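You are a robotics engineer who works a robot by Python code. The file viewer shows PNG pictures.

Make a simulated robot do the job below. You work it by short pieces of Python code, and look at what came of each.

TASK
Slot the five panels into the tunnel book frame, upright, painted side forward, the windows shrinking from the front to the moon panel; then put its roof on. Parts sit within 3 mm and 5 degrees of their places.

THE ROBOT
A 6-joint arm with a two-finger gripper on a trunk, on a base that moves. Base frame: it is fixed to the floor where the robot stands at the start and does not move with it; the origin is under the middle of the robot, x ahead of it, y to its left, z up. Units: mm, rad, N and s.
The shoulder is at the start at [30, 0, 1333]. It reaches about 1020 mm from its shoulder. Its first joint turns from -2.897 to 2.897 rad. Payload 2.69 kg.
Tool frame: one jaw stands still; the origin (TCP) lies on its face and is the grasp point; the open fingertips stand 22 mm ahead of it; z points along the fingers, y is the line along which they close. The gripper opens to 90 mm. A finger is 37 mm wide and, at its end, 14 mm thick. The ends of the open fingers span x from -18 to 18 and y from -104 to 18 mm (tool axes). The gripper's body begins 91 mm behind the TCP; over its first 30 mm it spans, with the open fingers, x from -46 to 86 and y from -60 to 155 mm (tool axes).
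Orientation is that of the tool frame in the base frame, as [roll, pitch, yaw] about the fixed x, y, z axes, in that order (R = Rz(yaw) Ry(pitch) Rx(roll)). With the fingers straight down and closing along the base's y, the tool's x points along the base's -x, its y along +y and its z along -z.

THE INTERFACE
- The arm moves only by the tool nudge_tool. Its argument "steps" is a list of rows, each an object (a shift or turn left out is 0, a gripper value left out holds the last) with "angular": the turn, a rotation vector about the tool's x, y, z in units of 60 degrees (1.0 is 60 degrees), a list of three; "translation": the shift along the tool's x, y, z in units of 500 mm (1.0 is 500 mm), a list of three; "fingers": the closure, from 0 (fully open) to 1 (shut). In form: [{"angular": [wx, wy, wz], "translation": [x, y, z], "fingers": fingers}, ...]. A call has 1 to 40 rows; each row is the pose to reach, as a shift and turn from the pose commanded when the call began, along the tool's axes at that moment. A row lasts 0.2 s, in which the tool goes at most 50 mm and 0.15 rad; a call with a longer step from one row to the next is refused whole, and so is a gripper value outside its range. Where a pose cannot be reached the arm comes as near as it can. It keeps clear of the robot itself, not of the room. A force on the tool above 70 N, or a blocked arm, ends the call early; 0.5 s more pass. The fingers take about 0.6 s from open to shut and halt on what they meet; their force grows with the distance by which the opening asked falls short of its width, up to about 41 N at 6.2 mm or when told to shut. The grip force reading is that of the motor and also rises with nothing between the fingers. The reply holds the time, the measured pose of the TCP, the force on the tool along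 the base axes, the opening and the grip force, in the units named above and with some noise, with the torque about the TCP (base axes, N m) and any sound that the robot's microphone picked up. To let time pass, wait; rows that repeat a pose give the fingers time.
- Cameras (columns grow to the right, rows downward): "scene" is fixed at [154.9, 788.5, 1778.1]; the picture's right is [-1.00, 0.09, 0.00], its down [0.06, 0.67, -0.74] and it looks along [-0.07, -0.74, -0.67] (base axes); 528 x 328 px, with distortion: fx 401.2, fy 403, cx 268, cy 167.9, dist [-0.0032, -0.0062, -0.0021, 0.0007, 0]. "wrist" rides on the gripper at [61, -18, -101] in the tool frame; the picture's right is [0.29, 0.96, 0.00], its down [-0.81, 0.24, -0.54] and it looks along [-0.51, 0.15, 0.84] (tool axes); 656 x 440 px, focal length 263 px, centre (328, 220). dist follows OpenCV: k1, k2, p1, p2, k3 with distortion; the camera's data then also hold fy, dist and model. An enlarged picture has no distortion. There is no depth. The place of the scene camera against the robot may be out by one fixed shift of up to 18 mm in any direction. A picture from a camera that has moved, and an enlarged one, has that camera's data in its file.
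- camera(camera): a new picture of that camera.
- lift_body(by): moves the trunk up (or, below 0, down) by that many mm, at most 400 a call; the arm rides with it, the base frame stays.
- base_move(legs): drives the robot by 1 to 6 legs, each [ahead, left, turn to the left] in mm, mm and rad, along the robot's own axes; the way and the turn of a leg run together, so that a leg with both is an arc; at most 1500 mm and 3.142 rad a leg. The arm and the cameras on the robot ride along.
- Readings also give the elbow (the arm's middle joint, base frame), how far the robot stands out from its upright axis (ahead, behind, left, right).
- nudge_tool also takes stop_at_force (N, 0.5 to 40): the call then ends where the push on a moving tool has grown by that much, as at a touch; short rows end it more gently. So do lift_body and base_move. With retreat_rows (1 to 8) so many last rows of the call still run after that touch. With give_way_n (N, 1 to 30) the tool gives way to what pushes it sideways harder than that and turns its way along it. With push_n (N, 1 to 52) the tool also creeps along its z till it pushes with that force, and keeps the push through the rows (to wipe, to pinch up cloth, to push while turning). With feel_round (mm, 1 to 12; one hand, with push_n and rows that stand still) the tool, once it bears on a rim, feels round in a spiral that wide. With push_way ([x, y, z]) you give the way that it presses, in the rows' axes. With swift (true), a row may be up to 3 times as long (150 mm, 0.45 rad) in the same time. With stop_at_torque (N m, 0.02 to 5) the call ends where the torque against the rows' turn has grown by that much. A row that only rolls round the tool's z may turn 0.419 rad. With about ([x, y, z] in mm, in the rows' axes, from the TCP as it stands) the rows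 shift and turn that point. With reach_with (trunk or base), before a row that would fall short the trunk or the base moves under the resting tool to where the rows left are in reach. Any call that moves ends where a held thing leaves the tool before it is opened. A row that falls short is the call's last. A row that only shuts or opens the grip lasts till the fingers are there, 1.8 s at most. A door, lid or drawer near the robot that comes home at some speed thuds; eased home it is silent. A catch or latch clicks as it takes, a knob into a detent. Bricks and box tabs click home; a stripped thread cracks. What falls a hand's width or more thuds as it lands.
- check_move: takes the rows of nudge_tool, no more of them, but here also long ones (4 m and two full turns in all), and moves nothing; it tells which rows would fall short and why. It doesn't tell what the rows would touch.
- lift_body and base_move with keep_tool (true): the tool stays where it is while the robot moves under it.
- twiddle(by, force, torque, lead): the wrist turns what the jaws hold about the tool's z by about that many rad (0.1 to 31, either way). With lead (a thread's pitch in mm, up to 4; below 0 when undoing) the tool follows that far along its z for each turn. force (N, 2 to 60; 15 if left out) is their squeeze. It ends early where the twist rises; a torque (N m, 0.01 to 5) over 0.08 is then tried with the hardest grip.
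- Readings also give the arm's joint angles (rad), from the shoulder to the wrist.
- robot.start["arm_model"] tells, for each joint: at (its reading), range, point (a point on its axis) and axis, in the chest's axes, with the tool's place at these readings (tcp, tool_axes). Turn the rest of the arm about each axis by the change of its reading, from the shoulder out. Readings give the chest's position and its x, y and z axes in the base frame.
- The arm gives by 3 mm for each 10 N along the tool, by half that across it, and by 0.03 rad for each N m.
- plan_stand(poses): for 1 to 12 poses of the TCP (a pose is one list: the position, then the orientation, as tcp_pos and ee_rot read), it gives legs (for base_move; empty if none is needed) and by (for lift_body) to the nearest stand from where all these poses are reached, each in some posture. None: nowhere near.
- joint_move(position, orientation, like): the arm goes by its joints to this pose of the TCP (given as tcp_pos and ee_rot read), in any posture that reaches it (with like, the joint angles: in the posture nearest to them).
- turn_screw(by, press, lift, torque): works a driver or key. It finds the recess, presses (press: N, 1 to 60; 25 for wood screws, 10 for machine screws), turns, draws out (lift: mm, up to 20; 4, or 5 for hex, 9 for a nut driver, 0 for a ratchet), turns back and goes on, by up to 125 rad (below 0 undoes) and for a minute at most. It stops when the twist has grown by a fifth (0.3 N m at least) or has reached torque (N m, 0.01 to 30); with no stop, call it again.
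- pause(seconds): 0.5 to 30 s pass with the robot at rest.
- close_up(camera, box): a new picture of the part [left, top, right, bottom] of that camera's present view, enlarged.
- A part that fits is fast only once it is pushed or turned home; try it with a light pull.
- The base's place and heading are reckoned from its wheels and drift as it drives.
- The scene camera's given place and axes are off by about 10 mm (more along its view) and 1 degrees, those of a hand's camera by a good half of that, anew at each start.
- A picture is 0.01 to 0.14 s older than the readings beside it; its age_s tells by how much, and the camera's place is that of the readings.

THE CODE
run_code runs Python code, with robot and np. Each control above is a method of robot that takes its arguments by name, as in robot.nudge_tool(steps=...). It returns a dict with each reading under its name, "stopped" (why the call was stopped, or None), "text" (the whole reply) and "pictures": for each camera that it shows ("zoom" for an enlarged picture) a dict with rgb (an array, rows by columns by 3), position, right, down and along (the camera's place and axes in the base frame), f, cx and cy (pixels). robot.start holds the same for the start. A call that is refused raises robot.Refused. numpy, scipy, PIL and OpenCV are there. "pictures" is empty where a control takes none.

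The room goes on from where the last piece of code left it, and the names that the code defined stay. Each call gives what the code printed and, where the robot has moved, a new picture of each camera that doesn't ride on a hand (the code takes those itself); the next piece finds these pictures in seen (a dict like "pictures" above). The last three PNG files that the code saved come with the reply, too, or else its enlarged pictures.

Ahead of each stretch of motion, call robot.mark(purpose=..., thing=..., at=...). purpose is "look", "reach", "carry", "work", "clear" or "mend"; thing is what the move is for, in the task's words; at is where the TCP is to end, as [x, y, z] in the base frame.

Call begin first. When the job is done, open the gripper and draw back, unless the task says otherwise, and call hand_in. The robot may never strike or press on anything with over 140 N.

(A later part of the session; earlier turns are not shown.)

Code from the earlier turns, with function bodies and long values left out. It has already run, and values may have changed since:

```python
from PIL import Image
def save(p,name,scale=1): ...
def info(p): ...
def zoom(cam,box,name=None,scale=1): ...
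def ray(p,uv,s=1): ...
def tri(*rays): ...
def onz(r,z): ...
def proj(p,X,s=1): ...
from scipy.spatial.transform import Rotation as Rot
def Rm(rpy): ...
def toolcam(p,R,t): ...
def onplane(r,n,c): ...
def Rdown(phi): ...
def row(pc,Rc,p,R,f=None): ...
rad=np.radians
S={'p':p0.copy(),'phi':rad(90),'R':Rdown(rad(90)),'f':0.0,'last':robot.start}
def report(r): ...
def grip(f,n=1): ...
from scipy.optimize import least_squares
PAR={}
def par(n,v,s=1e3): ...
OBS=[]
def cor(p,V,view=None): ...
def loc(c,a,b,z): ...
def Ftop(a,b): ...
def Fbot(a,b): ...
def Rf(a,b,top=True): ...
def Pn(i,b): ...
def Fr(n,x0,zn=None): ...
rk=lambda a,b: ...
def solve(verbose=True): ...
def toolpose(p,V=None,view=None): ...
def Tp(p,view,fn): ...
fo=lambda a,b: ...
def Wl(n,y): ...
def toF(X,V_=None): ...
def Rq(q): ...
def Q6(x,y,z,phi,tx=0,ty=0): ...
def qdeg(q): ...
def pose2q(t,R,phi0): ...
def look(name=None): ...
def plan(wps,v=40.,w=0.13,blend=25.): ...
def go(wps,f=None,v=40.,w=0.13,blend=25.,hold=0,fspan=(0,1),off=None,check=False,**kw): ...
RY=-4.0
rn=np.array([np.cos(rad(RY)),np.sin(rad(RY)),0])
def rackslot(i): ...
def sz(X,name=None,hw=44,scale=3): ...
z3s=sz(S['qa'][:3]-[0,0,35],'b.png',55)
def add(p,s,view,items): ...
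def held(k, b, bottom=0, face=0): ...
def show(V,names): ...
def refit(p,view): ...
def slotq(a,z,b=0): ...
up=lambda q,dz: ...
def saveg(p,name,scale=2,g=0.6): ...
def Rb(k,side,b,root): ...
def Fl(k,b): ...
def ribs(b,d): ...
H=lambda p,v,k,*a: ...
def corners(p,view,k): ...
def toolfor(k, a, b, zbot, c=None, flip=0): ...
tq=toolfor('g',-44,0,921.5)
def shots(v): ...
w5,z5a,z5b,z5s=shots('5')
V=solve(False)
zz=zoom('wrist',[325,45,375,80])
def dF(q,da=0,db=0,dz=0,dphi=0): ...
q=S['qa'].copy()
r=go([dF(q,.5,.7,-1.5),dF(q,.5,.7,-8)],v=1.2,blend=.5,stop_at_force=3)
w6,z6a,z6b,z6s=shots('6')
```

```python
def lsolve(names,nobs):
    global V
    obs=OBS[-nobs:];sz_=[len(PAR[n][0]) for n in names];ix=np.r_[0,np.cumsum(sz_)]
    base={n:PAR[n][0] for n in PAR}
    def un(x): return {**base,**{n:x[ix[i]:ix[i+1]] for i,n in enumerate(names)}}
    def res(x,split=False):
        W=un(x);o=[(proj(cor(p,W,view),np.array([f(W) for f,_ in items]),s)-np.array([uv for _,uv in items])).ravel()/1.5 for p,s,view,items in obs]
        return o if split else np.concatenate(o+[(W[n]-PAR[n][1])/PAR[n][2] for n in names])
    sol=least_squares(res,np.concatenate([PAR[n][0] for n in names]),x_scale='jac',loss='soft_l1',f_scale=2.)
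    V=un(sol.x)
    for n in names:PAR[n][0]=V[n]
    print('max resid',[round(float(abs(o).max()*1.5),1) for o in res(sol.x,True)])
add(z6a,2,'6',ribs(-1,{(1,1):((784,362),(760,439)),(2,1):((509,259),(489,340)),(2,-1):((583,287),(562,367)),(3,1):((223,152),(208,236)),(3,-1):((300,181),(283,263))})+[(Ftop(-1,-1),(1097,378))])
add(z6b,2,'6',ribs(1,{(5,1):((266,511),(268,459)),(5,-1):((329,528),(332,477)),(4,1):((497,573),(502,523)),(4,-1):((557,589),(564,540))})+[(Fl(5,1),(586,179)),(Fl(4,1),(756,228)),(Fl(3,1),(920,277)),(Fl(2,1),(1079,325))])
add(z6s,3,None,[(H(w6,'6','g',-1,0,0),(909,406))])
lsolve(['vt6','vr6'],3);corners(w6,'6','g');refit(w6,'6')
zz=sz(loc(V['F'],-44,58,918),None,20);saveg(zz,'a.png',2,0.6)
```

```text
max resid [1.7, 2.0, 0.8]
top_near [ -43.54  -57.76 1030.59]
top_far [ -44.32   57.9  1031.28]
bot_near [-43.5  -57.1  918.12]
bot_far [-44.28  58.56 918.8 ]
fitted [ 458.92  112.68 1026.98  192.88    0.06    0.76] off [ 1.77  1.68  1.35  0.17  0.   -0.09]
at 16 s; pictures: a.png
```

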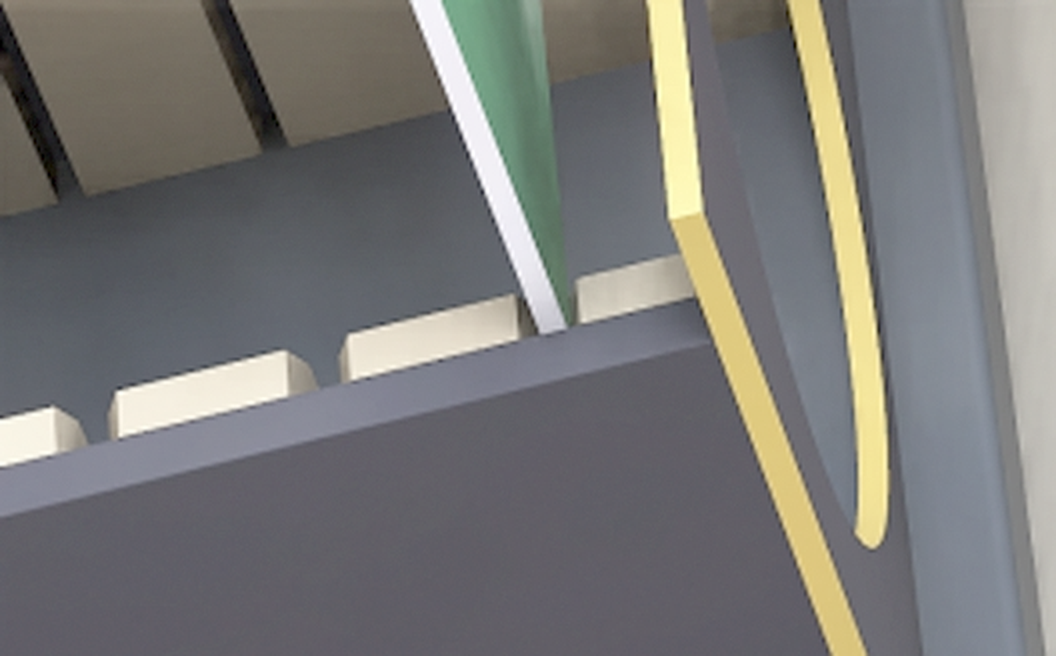

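```python
import cv2
from scipy.ndimage import map_coordinates, gaussian_filter
FING=np.array([(0,270),(100,235),(205,200),(255,175),(290,163),(320,163),(345,166),(358,172),(368,225),(405,240),(420,290),(480,440),(0,440)],np.float32)
def rib_samples():
    P=[];N=[];m,bt,br=V['rib'];pt=V['pitch'][0];z=V['Fz'][1]
    for b in(-1,1):
        for k in range(0,6):
            a0=max((k-3)*pt+m,-58);a1=min((k-2)*pt-m,58)
            for a in np.arange(a0+1.5,a1-1.4,1.5):
                P.append((a,b*br,z));N.append((a,b*(br-1),z))
                if b<0:P.append((a,b*bt,z));N.append((a,b*(bt+1),z))
            for bb in np.linspace(bt+1,br-1,5):
                if k>0:P.append((a0,b*bb,z));N.append((a0+1,b*bb,z))
                if k<5:P.append((a1,b*bb,z));N.append((a1-1,b*bb,z))
    return np.array([loc(V['F'],*p) for p in P]),np.array([loc(V['F'],*p) for p in N])
def autofit(w,pics,view,k=None,draw=None):
    global V
    if 'vt'+view not in PAR: par('vt'+view,[0,0,0],0.9);par('vr'+view,[0,0,0],0.0012)
    V={n:PAR[n][0] for n in PAR};P,N=rib_samples()
    uv=proj(cor(w,V,view),P);ok=np.array([cv2.pointPolygonTest(FING,tuple(map(float,u)),True)<-3 for u in uv])
    if k:
        hull=cv2.convexHull(proj(cor(w,V,view),np.array([H(w,view,k,b,t,f)(V) for b in(-1,1) for t in(0,1) for f in(-1,1)])).astype(np.float32))
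        ok&=np.array([cv2.pointPolygonTest(hull,tuple(map(float,u)),True)<-2.5 for u in uv])
    D=[]
    for p in pics:
        g=np.log(p['rgb'].astype(float)[...,:2].mean(2)+12);gx=gaussian_filter(g,1.0,order=(0,1));gy=gaussian_filter(g,1.0,order=(1,0))
        u=proj(cor(p,V,view),P);m=ok&(u[:,0]>14)&(u[:,0]<g.shape[1]-14)&(u[:,1]>14)&(u[:,1]<g.shape[0]-14)
        n=proj(cor(p,V,view),N[m])-u[m];n/=np.linalg.norm(n,axis=1)[:,None];D.append((p,gx,gy,P[m],n))
    def W(x): return {**V,'vt'+view:x[:3],'vr'+view:x[3:]}
    def grad(gx,gy,u,n):
        c=[u[...,1]-.5,u[...,0]-.5];return map_coordinates(gx,c,order=1)*n[...,0]+map_coordinates(gy,c,order=1)*n[...,1]
    best=(-1e9,None)
    for dx in np.arange(-3,3.1,.25):
        for dy in np.arange(-3,3.1,.25):
            x=np.array([dx,dy,0,0,0,0.]);s=sum(np.clip(grad(gx,gy,proj(cor(p,W(x),view),X),n),0,.06).sum() for p,gx,gy,X,n in D[:1])
            if s>best[0]:best=(s,x)
    x=best[1]
    for rng in(5,3,2):
        T=[];ts=np.arange(-rng,rng+.01,.1)
        for p,gx,gy,X,n in D:
            u=proj(cor(p,W(x),view),X);G=grad(gx,gy,u[:,None]+ts[None,:,None]*n[:,None],n[:,None]);j=G.argmax(1);m=(G.max(1)>.02)&(j>0)&(j<len(ts)-1)
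            T.append((p,X[m],(u+ts[j][:,None]*n)[m],n[m]))
        f=lambda x:np.concatenate([((proj(cor(p,W(x),view),X)-u)*n).sum(1)/.8 for p,X,u,n in T]+[x[:3]/.9,x[3:]/.0012])
        x=least_squares(f,x,x_scale=[1,1,1,.002,.002,.002],loss='soft_l1').x
    PAR['vt'+view][0]=x[:3];PAR['vr'+view][0]=x[3:];V=W(x)
    print('edges',[len(t[1]) for t in T],'rms px',round(float(np.sqrt((f(x)[:-6]**2).mean())*.8),2),'corr',x[:3])
    if draw:
        ims=[]
        for p,X,u,n in T:
            im=(255*(p['rgb']/255.)**.7).astype(np.uint8).copy()
            for a in proj(cor(p,V,view),X): cv2.circle(im,(int(a[0]),int(a[1])),1,(255,0,0),-1)
            ims.append(im)
        Image.fromarray(np.hstack(ims)).save(draw)
autofit(w5,[z5a,z5b],'5x','g');corners(w5,'5x','g')
autofit(w6,[z6a,z6b],'6x','g','a.png');corners(w6,'6x','g')
```

```text
edges [78, 27] rms px 0.43 corr [ 0.06 -0.02  0.29]
top_near [ -44.16  -59.05 1033.38]
top_far [ -45.02   56.61 1033.96]
bot_near [-44.08 -58.49 920.91]
bot_far [-44.94  57.17 921.49]
edges [83, 29] rms px 0.42 corr [ 1.41 -0.14 -1.19]
top_near [ -43.41  -57.92 1030.23]
top_far [ -44.18   57.74 1031.05]
bot_near [-43.48 -57.12 917.76]
bot_far [-44.25  58.54 918.58]
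at 16 s; pictures: a.png
```

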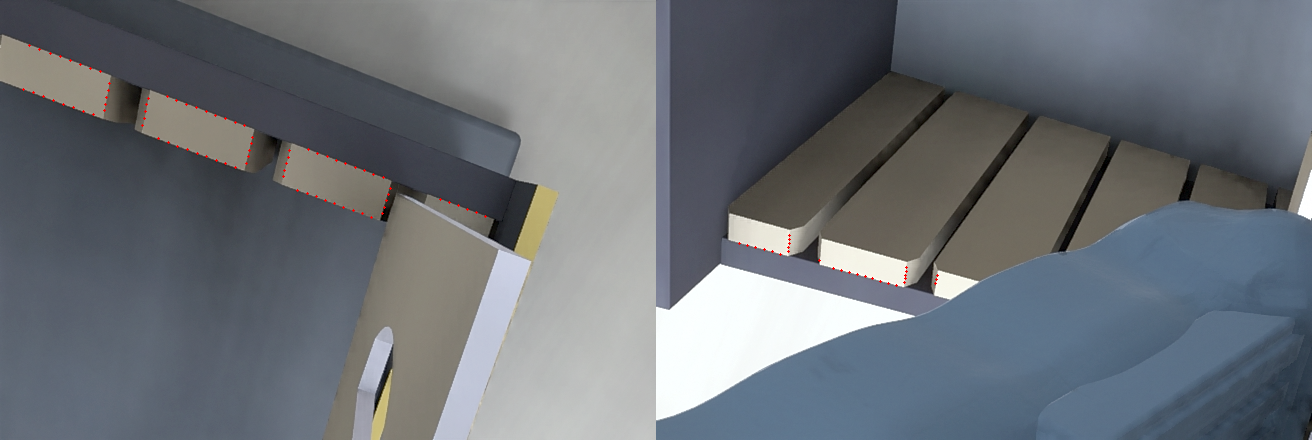

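```python
VC=[6]
def meas(k,draw=None,boxes=([255,20,405,120],[170,120,320,220])):
    VC[0]+=1;v=str(VC[0]);w=robot.camera(camera='wrist')['pictures']['wrist'];pics=[zoom('wrist',list(b)) for b in boxes]
    autofit(w,pics,v,k,draw);refit(w,v);S['w']=w;S['v']=v;S['pics']=pics
    C=np.array([toF(H(w,v,k,*a)(V)) for a in[(1,1),(-1,1),(1,0),(-1,0)]]);print('foot near/far, top near/far',*C);return C
def rel(*steps,**kw):
    q=S['q']+S['off'];return go([dF(q,*s) for s in steps],**kw)
refit(w6,'6')
rel((0,-.7,.3),v=2)
C=meas('g')
b=(C[0,1]+C[1,1])/2
if abs(b)<.4:
    rel((0,0,-8),v=1.5,stop_at_force=3);C=meas('g','a.png')
```

```text
fitted [ 458.92  112.68 1026.98  192.88    0.06    0.76] off [ 1.77  1.68  1.35  0.17  0.   -0.09]
t 16.3 stop None tcp [458.1, 111.2, 1026.1] cmd [ 457.3   110.32 1025.92] rot err deg [ 0.14 -0.18  0.06] F [0.3, 0.3, 0.6] T [0.0, -0.05, -0.08] w 2.3 gf 37.7
edges [84, 30] rms px 0.43 corr [ 0.48 -0.82 -0.86]
fitted [ 458.25  112.41 1026.64  192.84    0.13    0.66] off [ 0.95  2.09  0.71  0.13  0.06 -0.18]
foot near/far, top near/far [-44.05 -57.14 917.74] [-44.76  58.52 918.51] [ -44.29  -57.89 1030.22] [ -45.01   57.77 1030.98]
at 16 s; pictures: scene, 069_zoom.png, 070_zoom.png
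```

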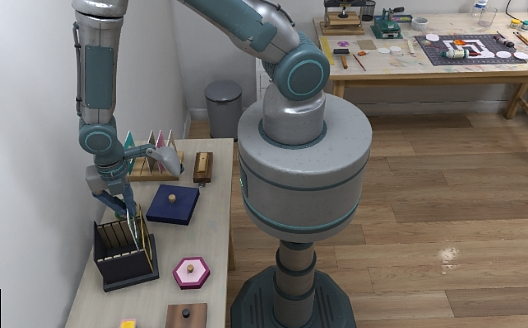

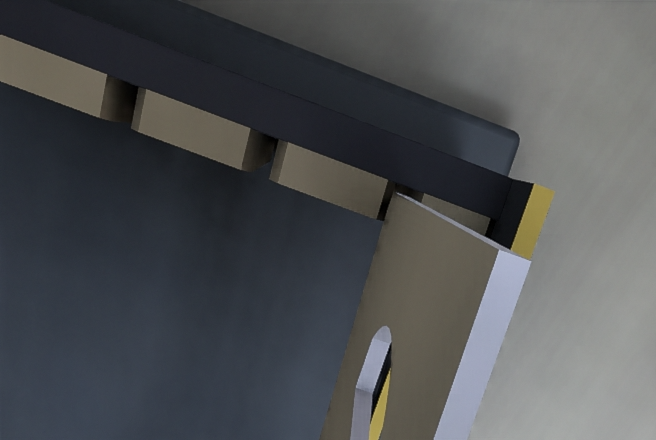

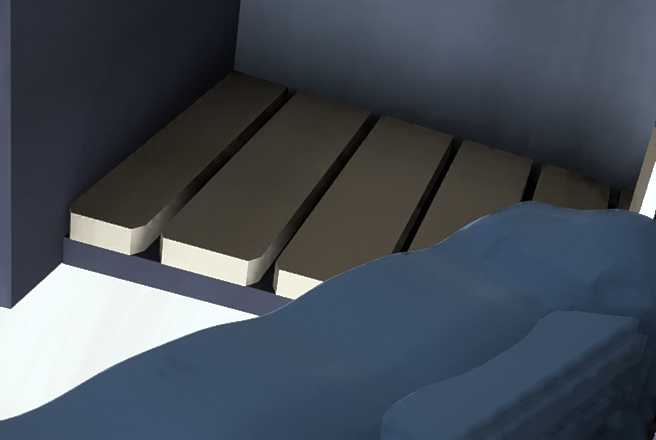

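```python
rel((0.3,-1.1,0),(0.3,-1.1,-9),v=1.5,blend=.3,stop_at_force=3);C=meas('g','a.png')
```

```text
t 18.4 stop stopped in row 8: the force on the tool changed by as much as was asked; the commanded pose now lies on the row's line, as far along as the tool got tcp [457.8, 109.5, 1021.2] cmd [ 457.82  109.31 1016.92] rot err deg [-0.27 -0.21 -0.06] F [0.7, 1.6, -1.1] T [0.18, 0.01, -0.01] w 2.3 gf 36.9
    ["stopped in row 8: the force on the tool changed by as much as was asked; the commanded pose now lies on the row's line, as far along as the tool got"]
actual [ 457.78  112.88 1021.59  192.93   -0.15    0.61] off [-0.05  3.58  4.67  0.22 -0.22 -0.24]
STOPPED; re-synced
edges [82, 27] rms px 0.4 corr [ 0.35 -1.22 -0.43]
fitted [ 458.32  111.76 1021.15  192.75   -0.15    0.6 ] off [ 1.49  0.96  0.27 -0.05  0.06 -0.19]
foot near/far, top near/far [-44.19 -58.34 912.54] [-44.73  57.32 912.73] [ -44.44  -58.52 1025.02] [ -44.99   57.14 1025.2 ]
at 18 s; pictures: scene, a.png
```

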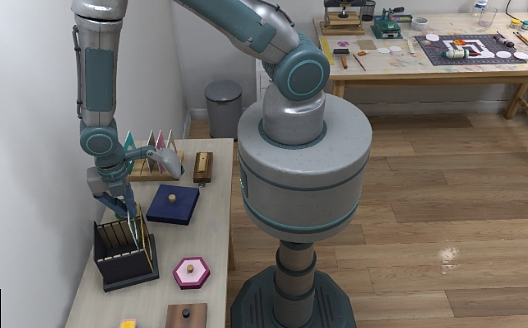

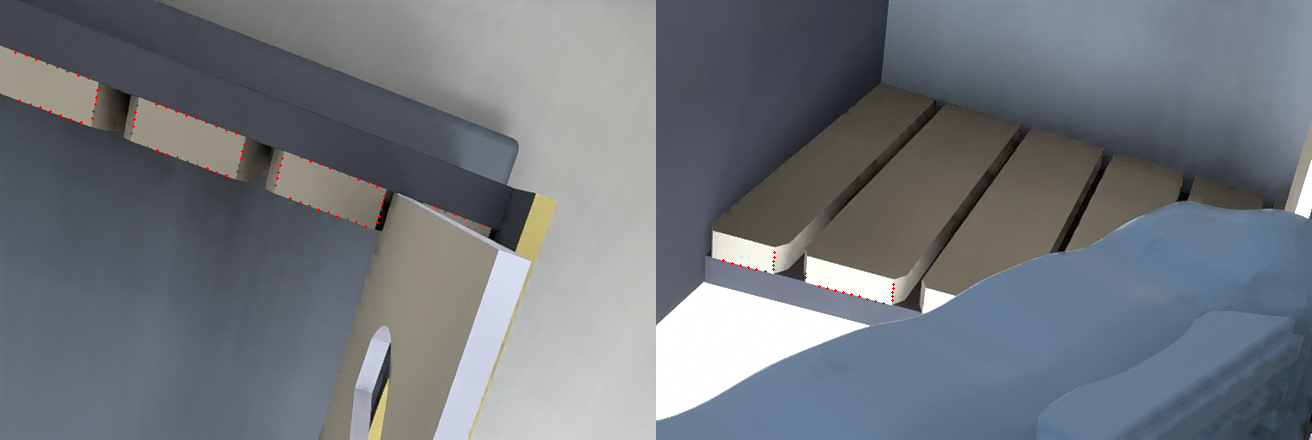

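```python
rel((0.5,0.6,-6),(0.6,0.6,961.5-S['qa'][2]),v=5,blend=2,stop_at_force=8);C=meas('g','a.png')
zz=sz(loc(V['F'],-20,0,935),'b.png',50,2)
```

```text
t 21.6 stop None tcp [460.0, 110.9, 960.9] cmd [457.29 111.51 961.23] rot err deg [-0.01 -0.04  0.02] F [0.4, -1.1, 0.1] T [0.0, -0.01, 0.0] w 2.3 gf 36.8
edges [53, 0] rms px 0.63 corr [-0.29 -0.23 -0.98]
fitted [459.39 112.3  960.55 192.54  -0.3    0.77] off [ 2.1   0.79 -0.67 -0.26 -0.09 -0.02]
foot near/far, top near/far [-43.63 -58.26 852.05] [-43.74  57.4  852.  ] [-43.48 -58.22 964.53] [-43.59  57.45 964.48]
at 22 s; pictures: scene, a.png, b.png
```

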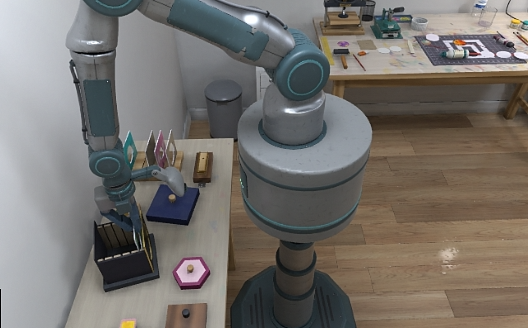

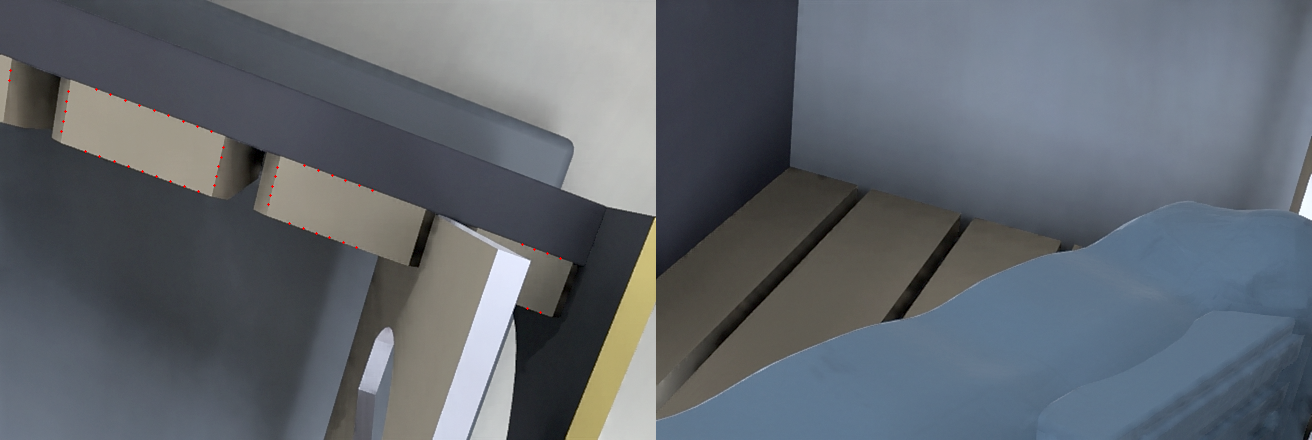

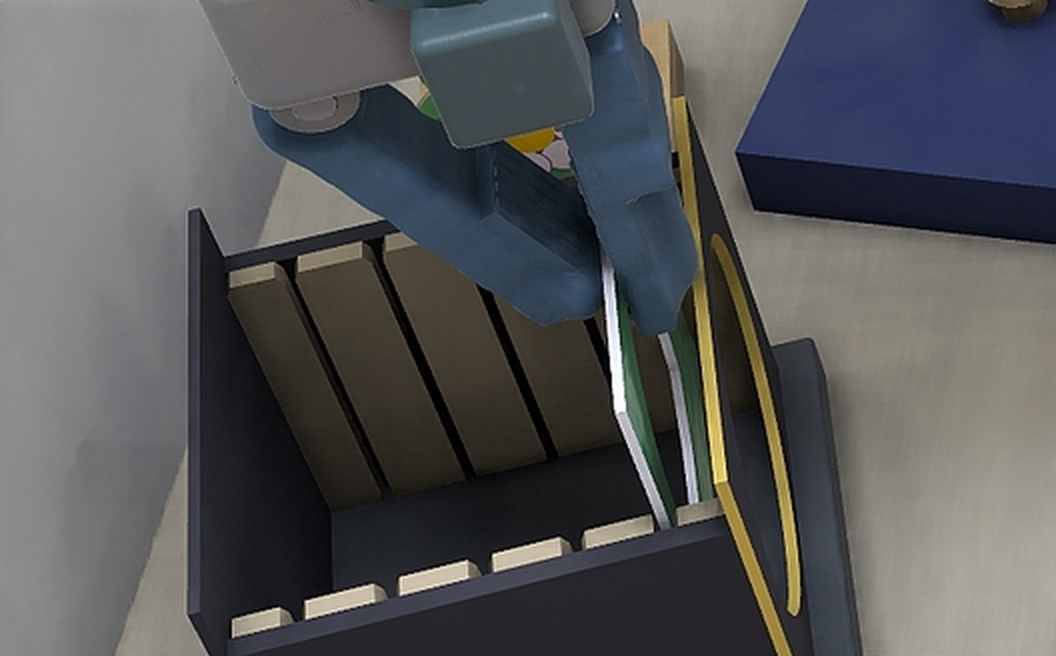

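```python
robot.mark(purpose='clear',thing='green panel',at=[458.5,112,961])
rel((-1.2,0,0),f=0.885,fspan=(0,0),hold=3)
zz=sz(loc(V['F'],-10,0,915),'b.png',50,3)
zw=zoom('wrist',[200,20,560,400],'a.png',1)
print(proj(cor(zz,V),np.array([loc(V['F'],-44,b,933.45) for b in(-57.8,57.8)]),3))
```

```text
t 22.4 stop None tcp [458.9, 109.6, 960.2] cmd [456.12 111.25 961.23] rot err deg [0.27 0.02 0.02] F [-0.7, 0.2, -0.1] T [-0.02, -0.02, 0.0] w 9.7 gf 0.1
    ['mean force: [-0.1, 0.1, 0.16]']
[[ 960.27  123.44]
 [1005.01  646.83]]
at 22 s; pictures: scene, b.png, a.png
```

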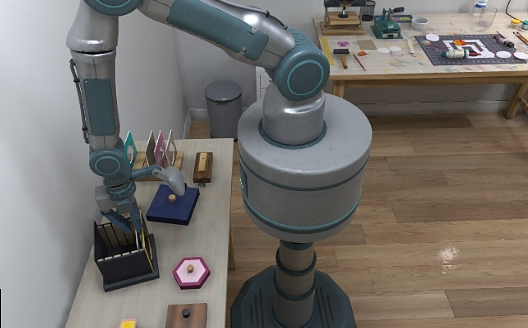

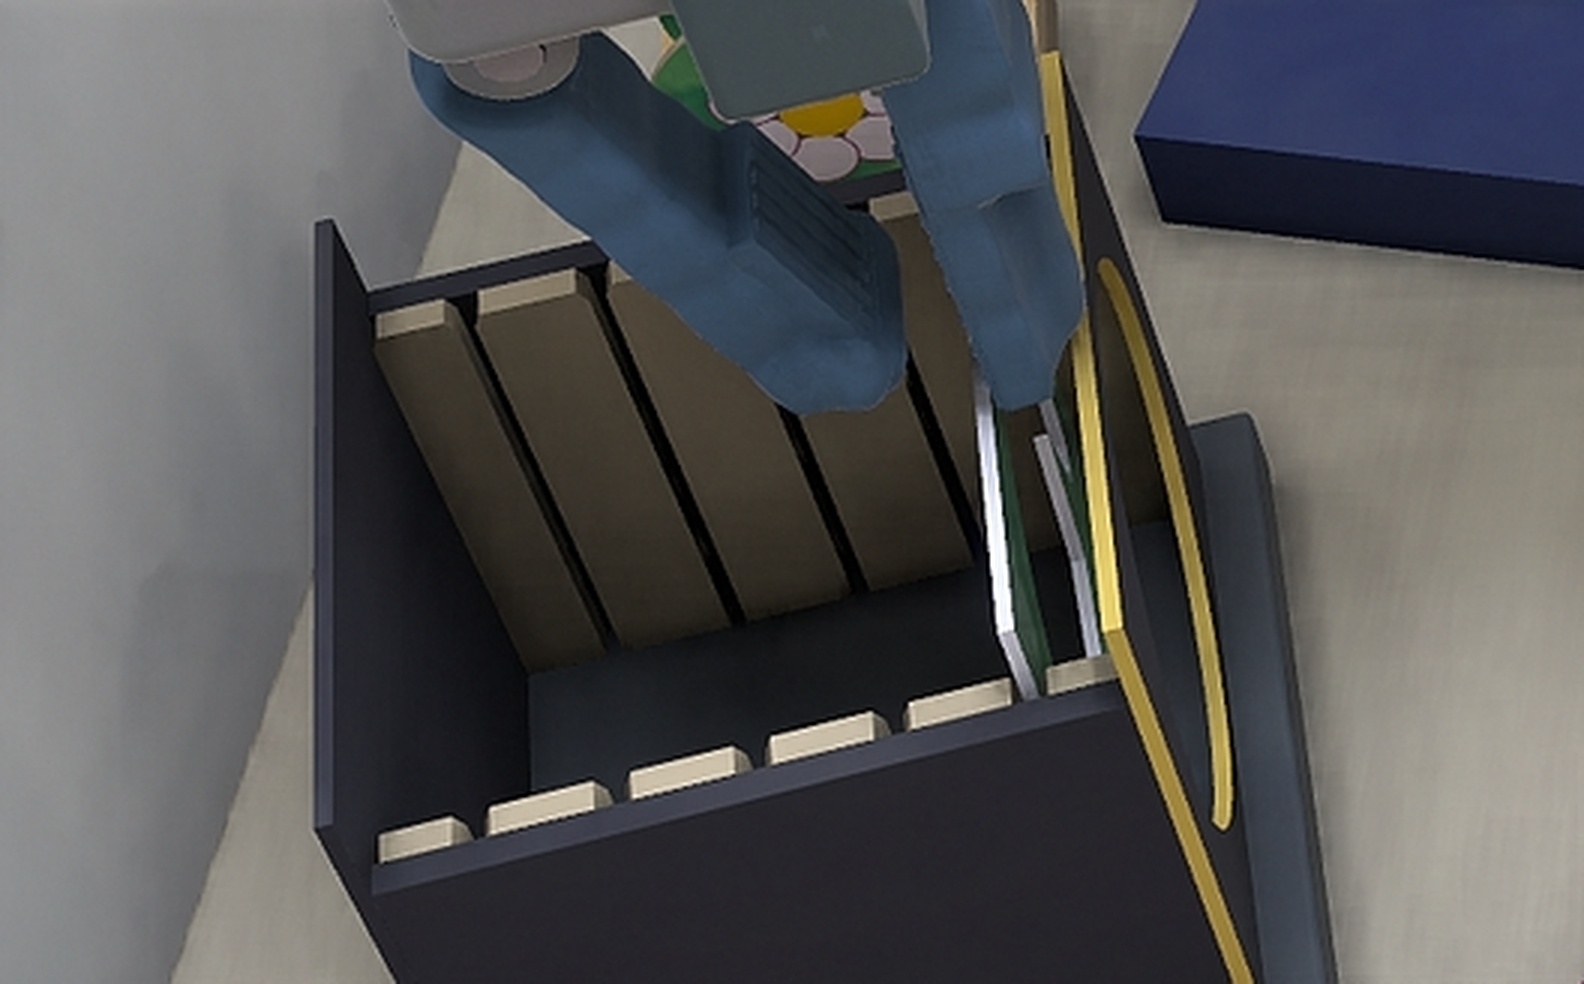

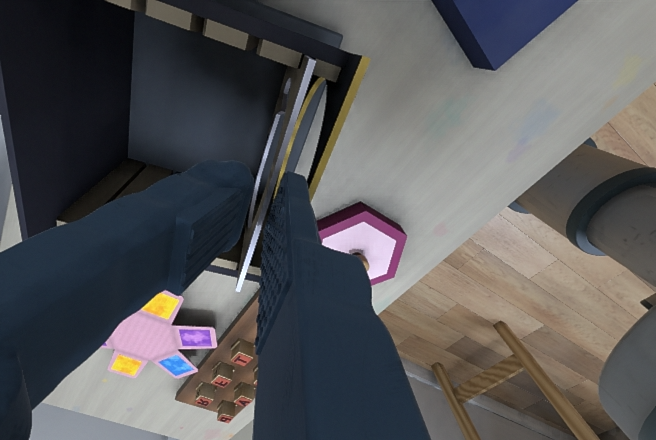

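```python
c=cor(zz,V);fb=np.array([-np.sin(V['F'][2]),np.cos(V['F'][2]),0]);fa=np.array([np.cos(V['F'][2]),np.sin(V['F'][2]),0])
def onb(r,b): return toF(onplane(r,fb,loc(V['F'],0,b,0)@fb))
print('panel top',onb(ray(c,(1005,632),3),57.8),'gold',onb(ray(c,(1112,630),3),64.3),'back',onb(ray(c,(323,827),3),64.3))
c=cor(z3s,V);rb=np.array([-rn[1],rn[0],0]);d=V['rk11']@rb[:2]
zr=sz([480,-207,815],'a.png',25,2)
g=rackslot(1)+rn*7.0
go([up(S['q']+S['off'],50),Q6(g[0],g[1],1010,RY),Q6(g[0],g[1],958,RY)],w=0.14,blend=45,check=True);
```

```text
panel top [-44.83  57.8  937.14] gold [-61.71  64.3  939.22] back [ 60.04  64.3  938.25]
30 would fall short: row 26, 27, 28, 29, 30 (row 26: joint 6 at its end (1 is at the shoulder); short by 7.0 mm and 2.251 rad; another posture of the arm reaches the last pose; with reach_with the robot looks for a place from which the rows are in reach)
at 22 s; pictures: scene, a.png
```

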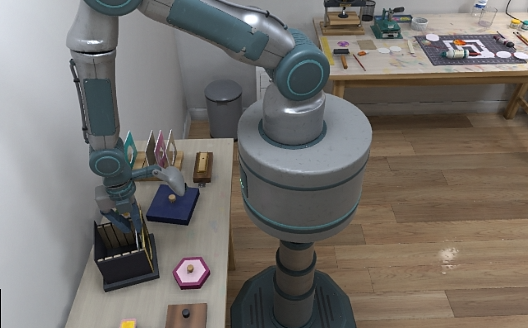

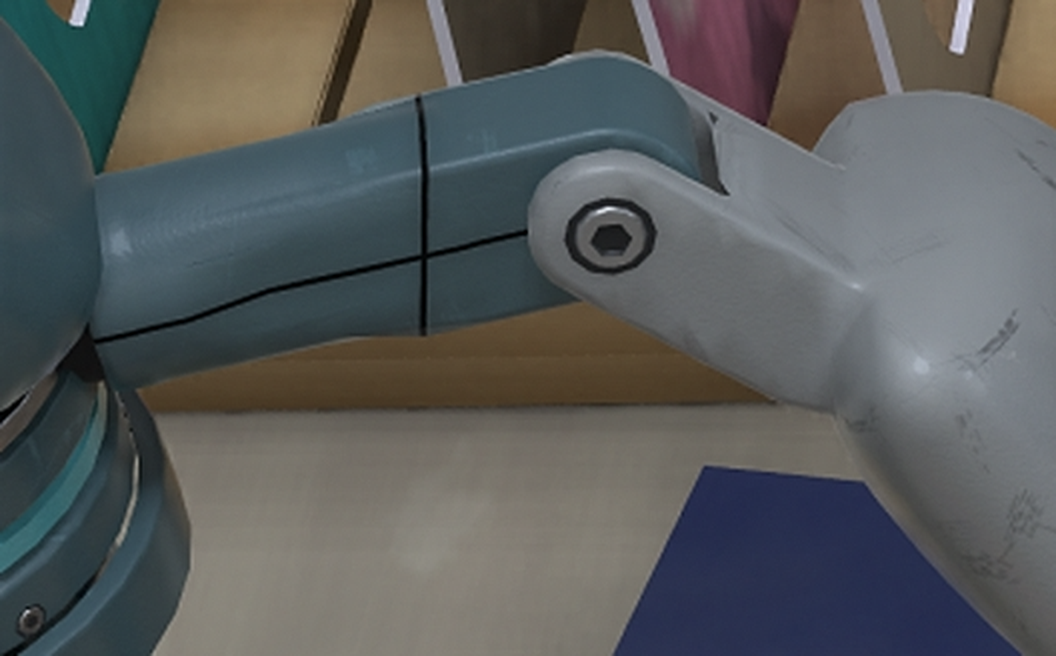

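```python
def unwrap(rows):
    prev=np.zeros(3)
    for d in rows:
        r=np.array(d['angular']);n=np.linalg.norm(r)
        if n>1e-6:
            alt=r*(1-6/n)
            if np.linalg.norm(alt-prev)<np.linalg.norm(r-prev): r=alt
        d['angular']=r.tolist();prev=r
    return rows
def run(Q,F=None,check=False,**kw):
    assert len(Q)<=40,len(Q)
    rows=unwrap([row(S['q'][:3],Rq(S['q']),q[:3],Rq(q),None if F is None else F[i]) for i,q in enumerate(Q)])
    if check: print(len(rows),robot.check_move(steps=rows)['text']); return Q
    q0=S['q'].copy();r=robot.nudge_tool(steps=rows,**kw);S['q']=Q[-1].copy()
    if F is not None:S['f']=F[-1]
    if r['stopped']:
        w=robot.camera(camera='wrist')['pictures']['wrist'];x=(toolpose(w)[0]+np.array(r['tcp_pos'])+[0,1.7,1])/2-S['off'][:3]
        P=np.array([q0]+list(Q));D=np.concatenate([np.linspace(a,b,20) for a,b in zip(P[:-1],P[1:])]);S['q']=D[np.linalg.norm(D[:,:3]-x,axis=1).argmin()].copy()
    S['p']=S['q'][:3].copy();S['R']=Rq(S['q']);report(r);return r
def go(wps,f=None,v=40.,w=0.135,blend=25.,hold=0,fspan=(0,1),off=None,check=False,**kw):
    if off is not None and not check:S['off']=np.array(off,float)
    off=S['off'] if off is None else off
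    Q=plan([q-off for q in wps],v,w,blend); n=len(Q); Q=Q+[Q[-1]]*hold;F=None
    if f is not None:
        F=[S['f']+(f-S['f'])*(float((i+1)/n>=fspan[0]) if fspan[0]==fspan[1] else np.clip(((i+1)/n-fspan[0])/(fspan[1]-fspan[0]),0,1)) for i in range(len(Q))]
    return run(Q,F,check,**kw)
go([up(S['q']+S['off'],50),Q6(g[0],g[1],1010,RY),Q6(g[0],g[1],958,RY)],blend=45,check=True);
AM=robot.start['arm_model']
def fk(j):
    R=np.eye(3);t=np.zeros(3)
    for i in range(7):
        if i==2: continue
        a=np.array(AM['axis'][i]);p=np.array(AM['point'][i]);Ri=Rot.from_rotvec(a/np.linalg.norm(a)*(j[i]-AM['at'][i])).as_matrix()
        t=t+R@(p-Ri@p);R=R@Ri
    return t+R@np.array(AM['tcp']),R@np.array(AM['tool_axes']).T
def ik(q,j0,lift=0):
    def f(j):
        t,R=fk(j);return np.r_[t+[3,-2,1332+lift]-q[:3],200*Rot.from_matrix(R@Rq(q).T).as_rotvec(),j[2],3*j[4]]
    return least_squares(f,j0).x
print(S['last']['joint angles'])
for lift in(0,-100,-150):
    print(lift,[ik(q,[0,.7,0,2.1,0,.3,j7],lift).round(2).tolist() for q,j7 in[(Q6(410,-265,925,-4),1),(Q6(480,118,955,192),-1.5),(Q6(397,-81,855,167),-1.5),(Q6(480,118,1090,192),-1.5)]])
```

```text
30 every row is in reach
[-0.25, 0.878, 0.0, 2.089, 0.03, 0.183, -1.574]
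0 [[0.61, 0.99, -0.0, 1.98, 0.0, 0.17, 1.03], [-0.26, 0.91, 0.0, 2.01, 0.01, 0.22, -1.53], [0.22, 1.13, -0.0, 2.14, -0.01, -0.13, -1.55], [-0.26, 0.6, 0.0, 2.08, 0.01, 0.46, -1.53]]
-100 [[0.61, 0.75, 0.0, 2.07, 0.0, 0.33, 1.03], [-0.26, 0.68, -0.0, 2.07, 0.01, 0.39, -1.53], [0.22, 0.86, 0.0, 2.27, 0.04, 0.01, -1.6], [-0.25, 0.4, 0.0, 2.05, 0.0, 0.69, -1.53]]
-150 [[0.61, 0.63, -0.0, 2.08, 0.0, 0.43, 1.03], [-0.26, 0.57, 0.0, 2.08, 0.01, 0.5, -1.53], [0.22, 0.72, 0.0, 2.32, 0.01, 0.1, -1.58], [-0.25, 0.32, -0.0, 2.01, 0.0, 0.82, -1.53]]
at 22 s; pictures: scene
```

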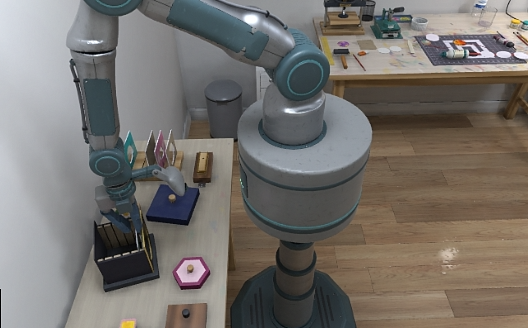

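```python
g=rackslot(1)+rn*7.5
robot.mark(purpose='reach',thing='purple panel (second largest window)',at=[411,-266,925.5])
o=np.array([0.5,2.0,0.5,0,0,0])
r=go([up(S['q']+o,50),Q6(g[0],g[1],1005,RY),Q6(g[0],g[1],958,RY)],blend=45,off=o,hold=1);print(r['stands out'],r['joint angles'])
w=look();z=zoom('wrist',[200,20,560,400],'a.png',2);zs=sz(S['qa'][:3]+[50,0,-30],'b.png',60,2)
c=cor(z,V,'x');print(proj(c,np.array([f(V) for f in[Pn(1,1),Pn(1,-1),Pn(2,1),Pn(3,1),Pn(5,1),Pn(5,-1),rk(-1,1)]]),2))
```

```text
t 29.6 stop None tcp [415.9, -269.1, 955.2] cmd [ 414.64 -268.09  957.5 ] rot err deg [-0.01 -0.09 -0.29] F [-0.4, -0.5, 0.0] T [0.0, 0.0, -0.02] w 9.7 gf 0.1
[585.0, 270.0, 270.0, 337.0] [0.609, 0.904, 0.0, 2.009, 0.002, 0.223, 1.033]
actual [ 413.71 -267.1   957.35   -4.09    0.03    0.1 ] off [-0.94  0.98 -0.15 -0.09  0.03  0.1 ]
[[ 626.79  104.54]
 [ 481.24  565.5 ]
 [ 804.49  167.83]
 [ 941.92  217.06]
 [1250.23  327.39]
 [ 927.08  667.12]
 [ 527.06   45.61]]
at 30 s; pictures: scene, a.png, b.png
```

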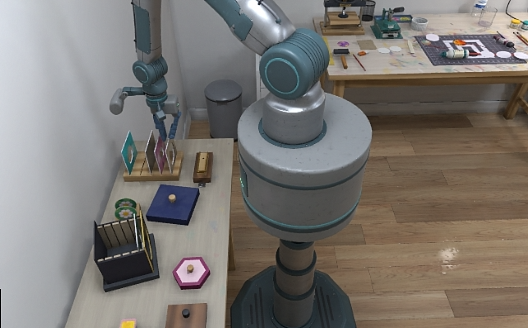

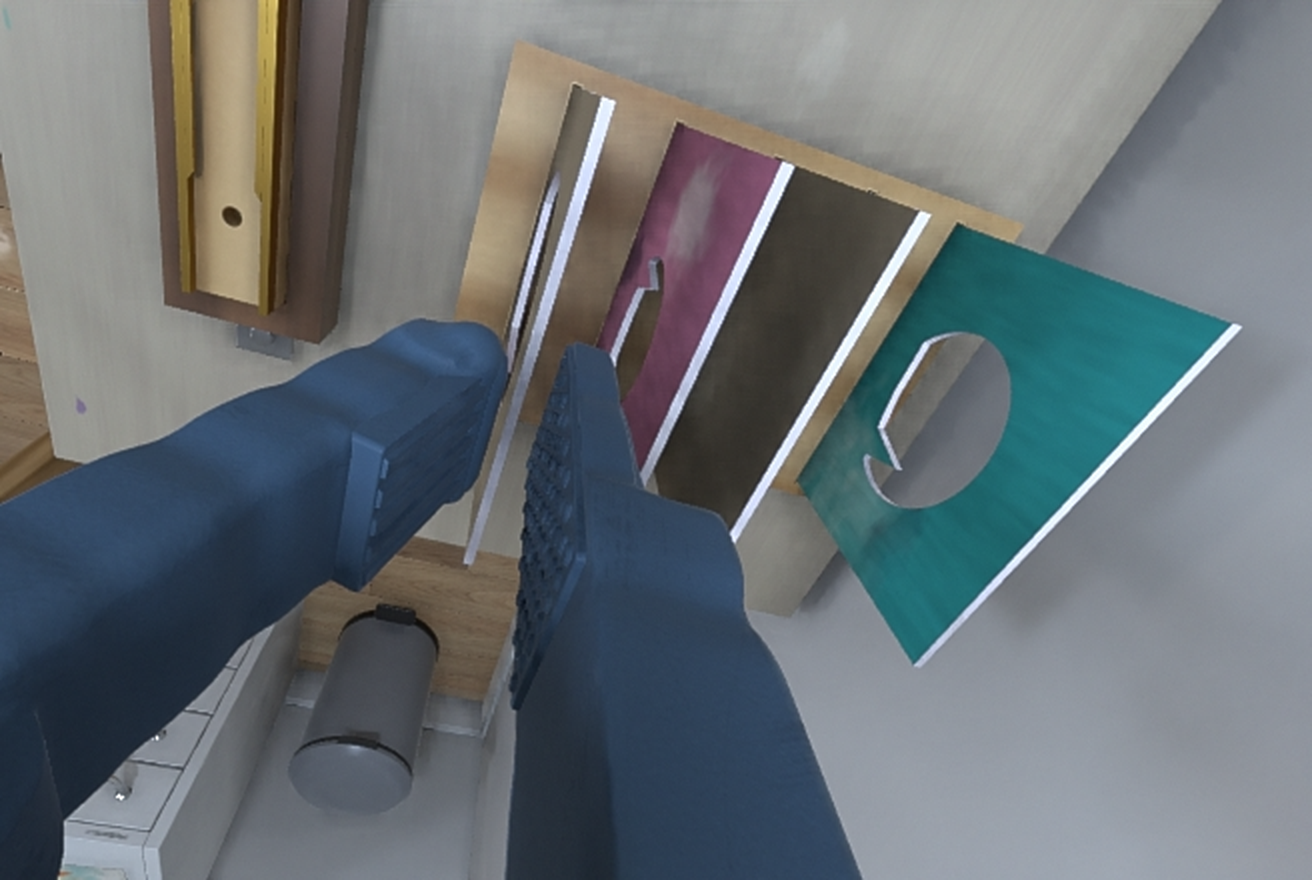

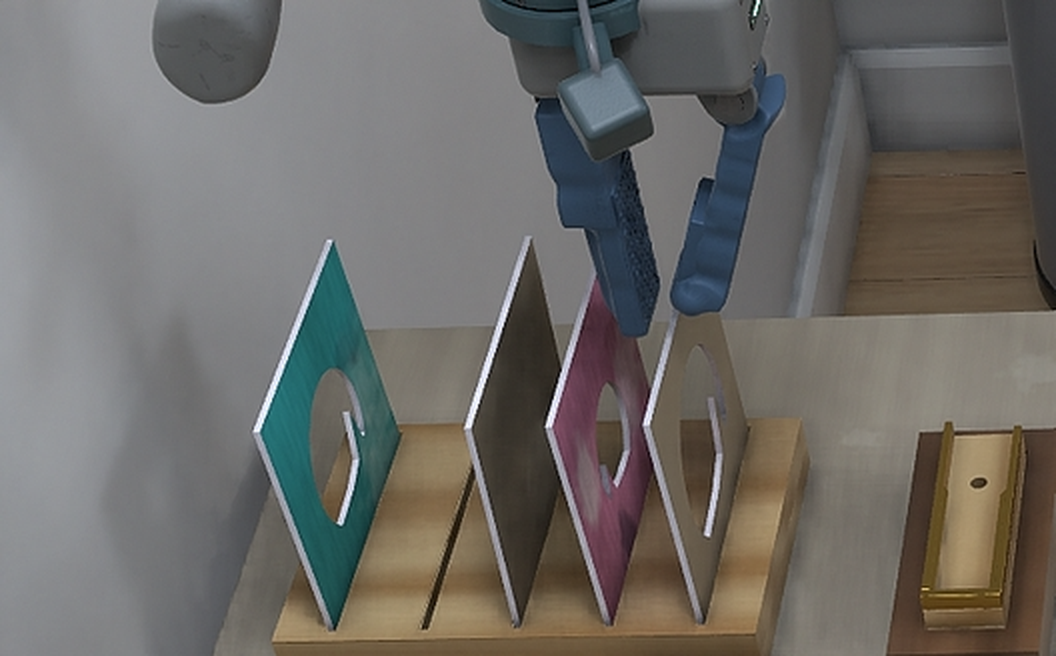

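```python
add(z,2,'p0',[(Pn(1,1),(609,98)),(Pn(1,-1),(467,563)),(Pn(2,1),(788,163)),(Pn(3,1),(925,213)),(Pn(5,1),(1237,326)),(Pn(5,-1),(918,666)),(rk(-1,1),(517,42)),(rk(1,1),(1024,225))])
add(zs,2,None,[(Tp(w,'p0',fo(1,0)),(646,336)),(Tp(w,'p0',fo(1,1)),(623,337)),(Pn(1,1),(648,427)),(Pn(5,1),(258,433))])
V=solve(False);show(V,['wt','wr','F','Fz','P1','P2','P3','P5','pz','vtp0','vrp0','Gg','ph']);refit(w,'p0');corners(w5,'5','g')
print('rack centre',(V['rk11']+V['rk-1-1']+V['rk1-1']+V['rk-11'])/4, rackslot(3))
```

```text
wt [1.1675, 1.0681, 3.5004]
wr [0.0009, -0.0007, -0.0073]
F [502.8143, 123.436, 0.2135]
Fz [938.0695, 918.2179, 821.1658]
P1 [410.5569, -265.867, -0.0683]
P2 [446.445, -268.3657, -0.0683]
P3 [476.6428, -270.4786, -0.068]
P5 [554.0418, -275.8448, -0.069]
pz [927.8013]
vtp0 [2.9107, -0.0172, -0.0485]
vrp0 [-0.0, -0.0002, 0.0007]
Gg [-1.1597, -1.638, -4.0434, 0.0133, -0.0015, 0.0046]
ph [112.4857]
fitted [ 416.68 -267.12  957.31   -4.05    0.02    0.09] off [ 2.04  0.97 -0.19 -0.05  0.02  0.09]
top_near [ -44.2   -59.01 1033.91]
top_far [ -45.08   56.67 1034.49]
bot_near [-44.11 -58.45 921.43]
bot_far [-44.99  57.23 922.  ]
rack centre [ 479.43 -270.82] [ 479.49 -270.59    0.  ]
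at 30 s; pictures: none, as the robot has not moved
```

```python
def rackslot(i): return np.array([479.43,-270.7,0])+rn*36*(i-3)
def rq(i,d,z,flip):
    g=rackslot(i)+rn*d;return Q6(g[0],g[1],z,RY+(0 if flip else 180))
go([rq(1,7.3,949,1),rq(1,6.8,932,1),rq(1,3.1,925.3,1)],v=9,blend=4)
grip(1.0)
w=look();z=zoom('wrist',[200,20,560,400],'a.png',2)
```

```text
t 31.0 stop None tcp [409.5, -267.9, 925.4] cmd [ 408.66 -266.87  925.49] rot err deg [ 0.07 -0.01 -0.34] F [-0.6, 0.0, -0.2] T [-0.02, 0.01, 0.03] w 9.7 gf 0.1
t 32.0 stop None tcp [409.6, -267.6, 925.3] cmd [ 408.66 -266.87  925.49] rot err deg [ 0.06 -0.18  0.06] F [0.8, -0.6, 0.0] T [-0.05, -0.18, 0.04] w 2.3 gf 37.7
    ['mean force: [0.68, 0.06, 0.19]']
actual [ 409.15 -267.36  926.26   -3.82   -0.1    -0.22] off [ 0.49 -0.49  0.77  0.12 -0.08 -0.13]
at 32 s; pictures: scene, a.png
```

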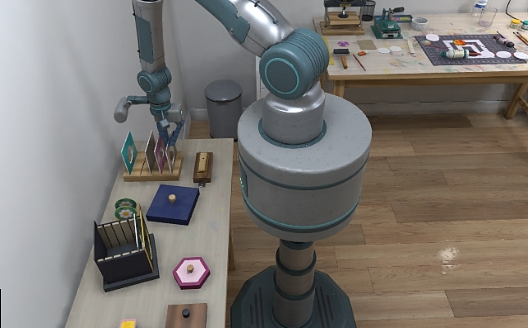

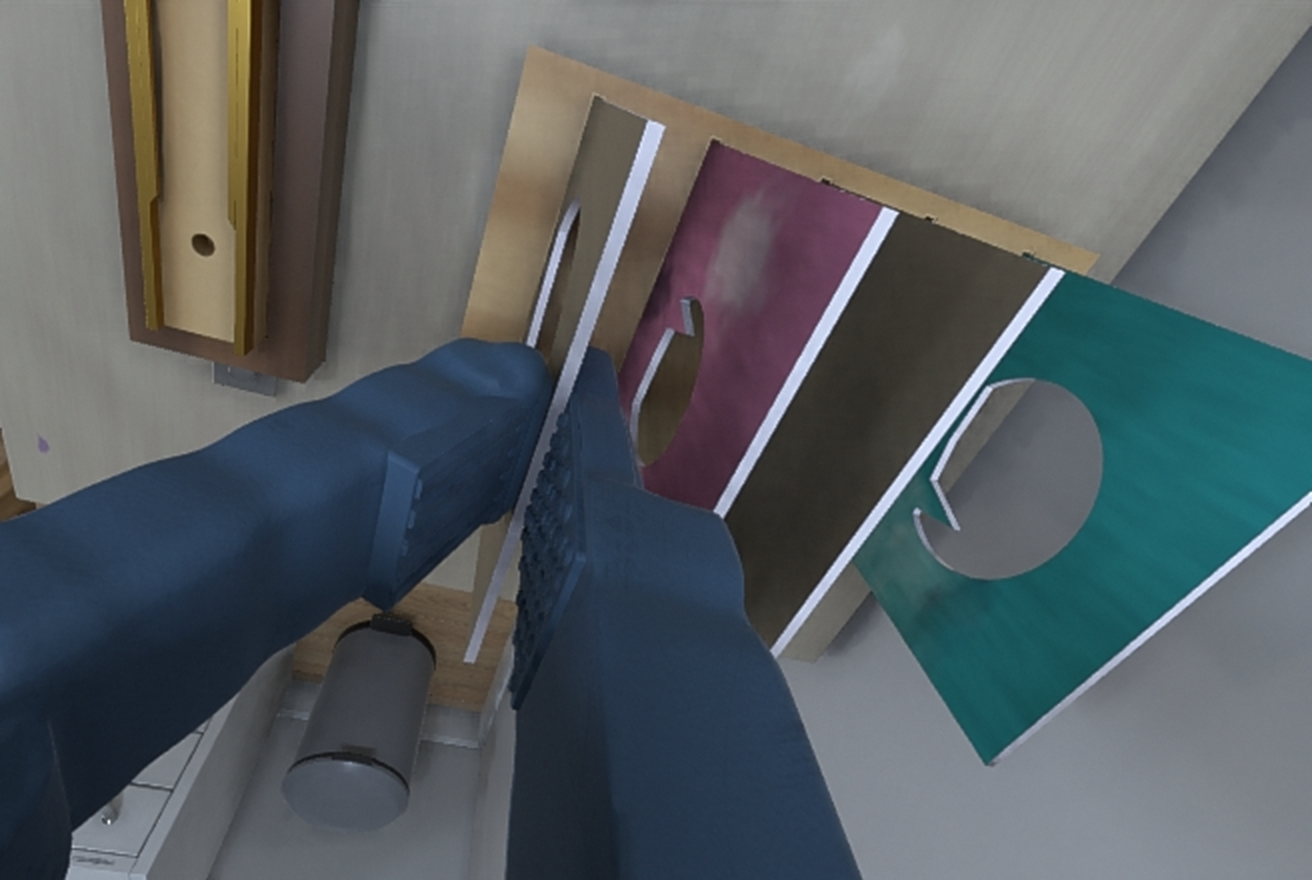

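```python
def newheld(k,w,z,near,far,s=2):
    G=V['Gg'];par('G'+k,[0,G[1],-3,G[3],0,G[5]],[3,0.15,3,0.002,0.003,0.002]);v='h'+k
    add(z,s,v,[(H(w,v,k,1),near),(H(w,v,k,-1),far)]);lsolve(['G'+k],1);show(V,['G'+k])
newheld('p',w,z,(657,123),(469,662))
OF=np.array([0.8,2.3,2.0,rad(-0.15),rad(-0.1),0])
def carry(k,a,name):
    tq=toolfor(k,a,0,926);robot.mark(purpose='carry',thing=name,at=[tq[0],tq[1],958.])
    q=S['q']+OF;top=tq.copy();top[2]=1088;q[2]=1088
    return go([q,top,tq],off=OF,v=38,blend=30,hold=1)
carry('p',-22,'purple panel into the second slot')
C=meas('p');saveg(S['pics'][0],'a.png',2,.75);zs=sz(loc(V['F'],-10,0,950),'c.png',55)
print(proj(cor(S['pics'][0],V,S['v']),np.array([H(S['w'],S['v'],'p',*a)(V) for a in[(1,0,-1),(1,0,1),(1,1,-1)]]),2))
print(proj(cor(zs,V),np.array([H(S['w'],S['v'],'p',*a)(V) for a in[(-1,0,0),(-1,1,0)]]),3))
```

```text
max resid [0.6]
Gp [0.1412, -1.6552, -2.6898, 0.0133, -0.0003, 0.0039]
t 39.8 stop None tcp [481.4, 115.0, 1032.9] cmd [ 478.83  116.25 1033.82] rot err deg [ 0.25  0.09 -0.3 ] F [-0.8, 0.2, -0.1] T [0.0, 0.01, 0.02] w 2.3 gf 37.1
edges [91, 11] rms px 0.5 corr [-0.23 -0.27 -0.09]
fitted [ 480.35  116.48 1033.37  192.1     0.03    0.78] off [ 1.52  0.23 -0.45 -0.5   0.11  0.04]
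foot near/far, top near/far [-22.09 -59.62 923.34] [-21.37  56.06 923.76] [ -22.09  -60.03 1035.82] [ -21.38   55.65 1036.25]
[[1003.35  456.69]
 [1067.04  479.85]
 [ 797.32  364.66]]
[[758.53 402.3 ]
 [925.83 803.2 ]]
at 40 s; pictures: scene, a.png, c.png
```

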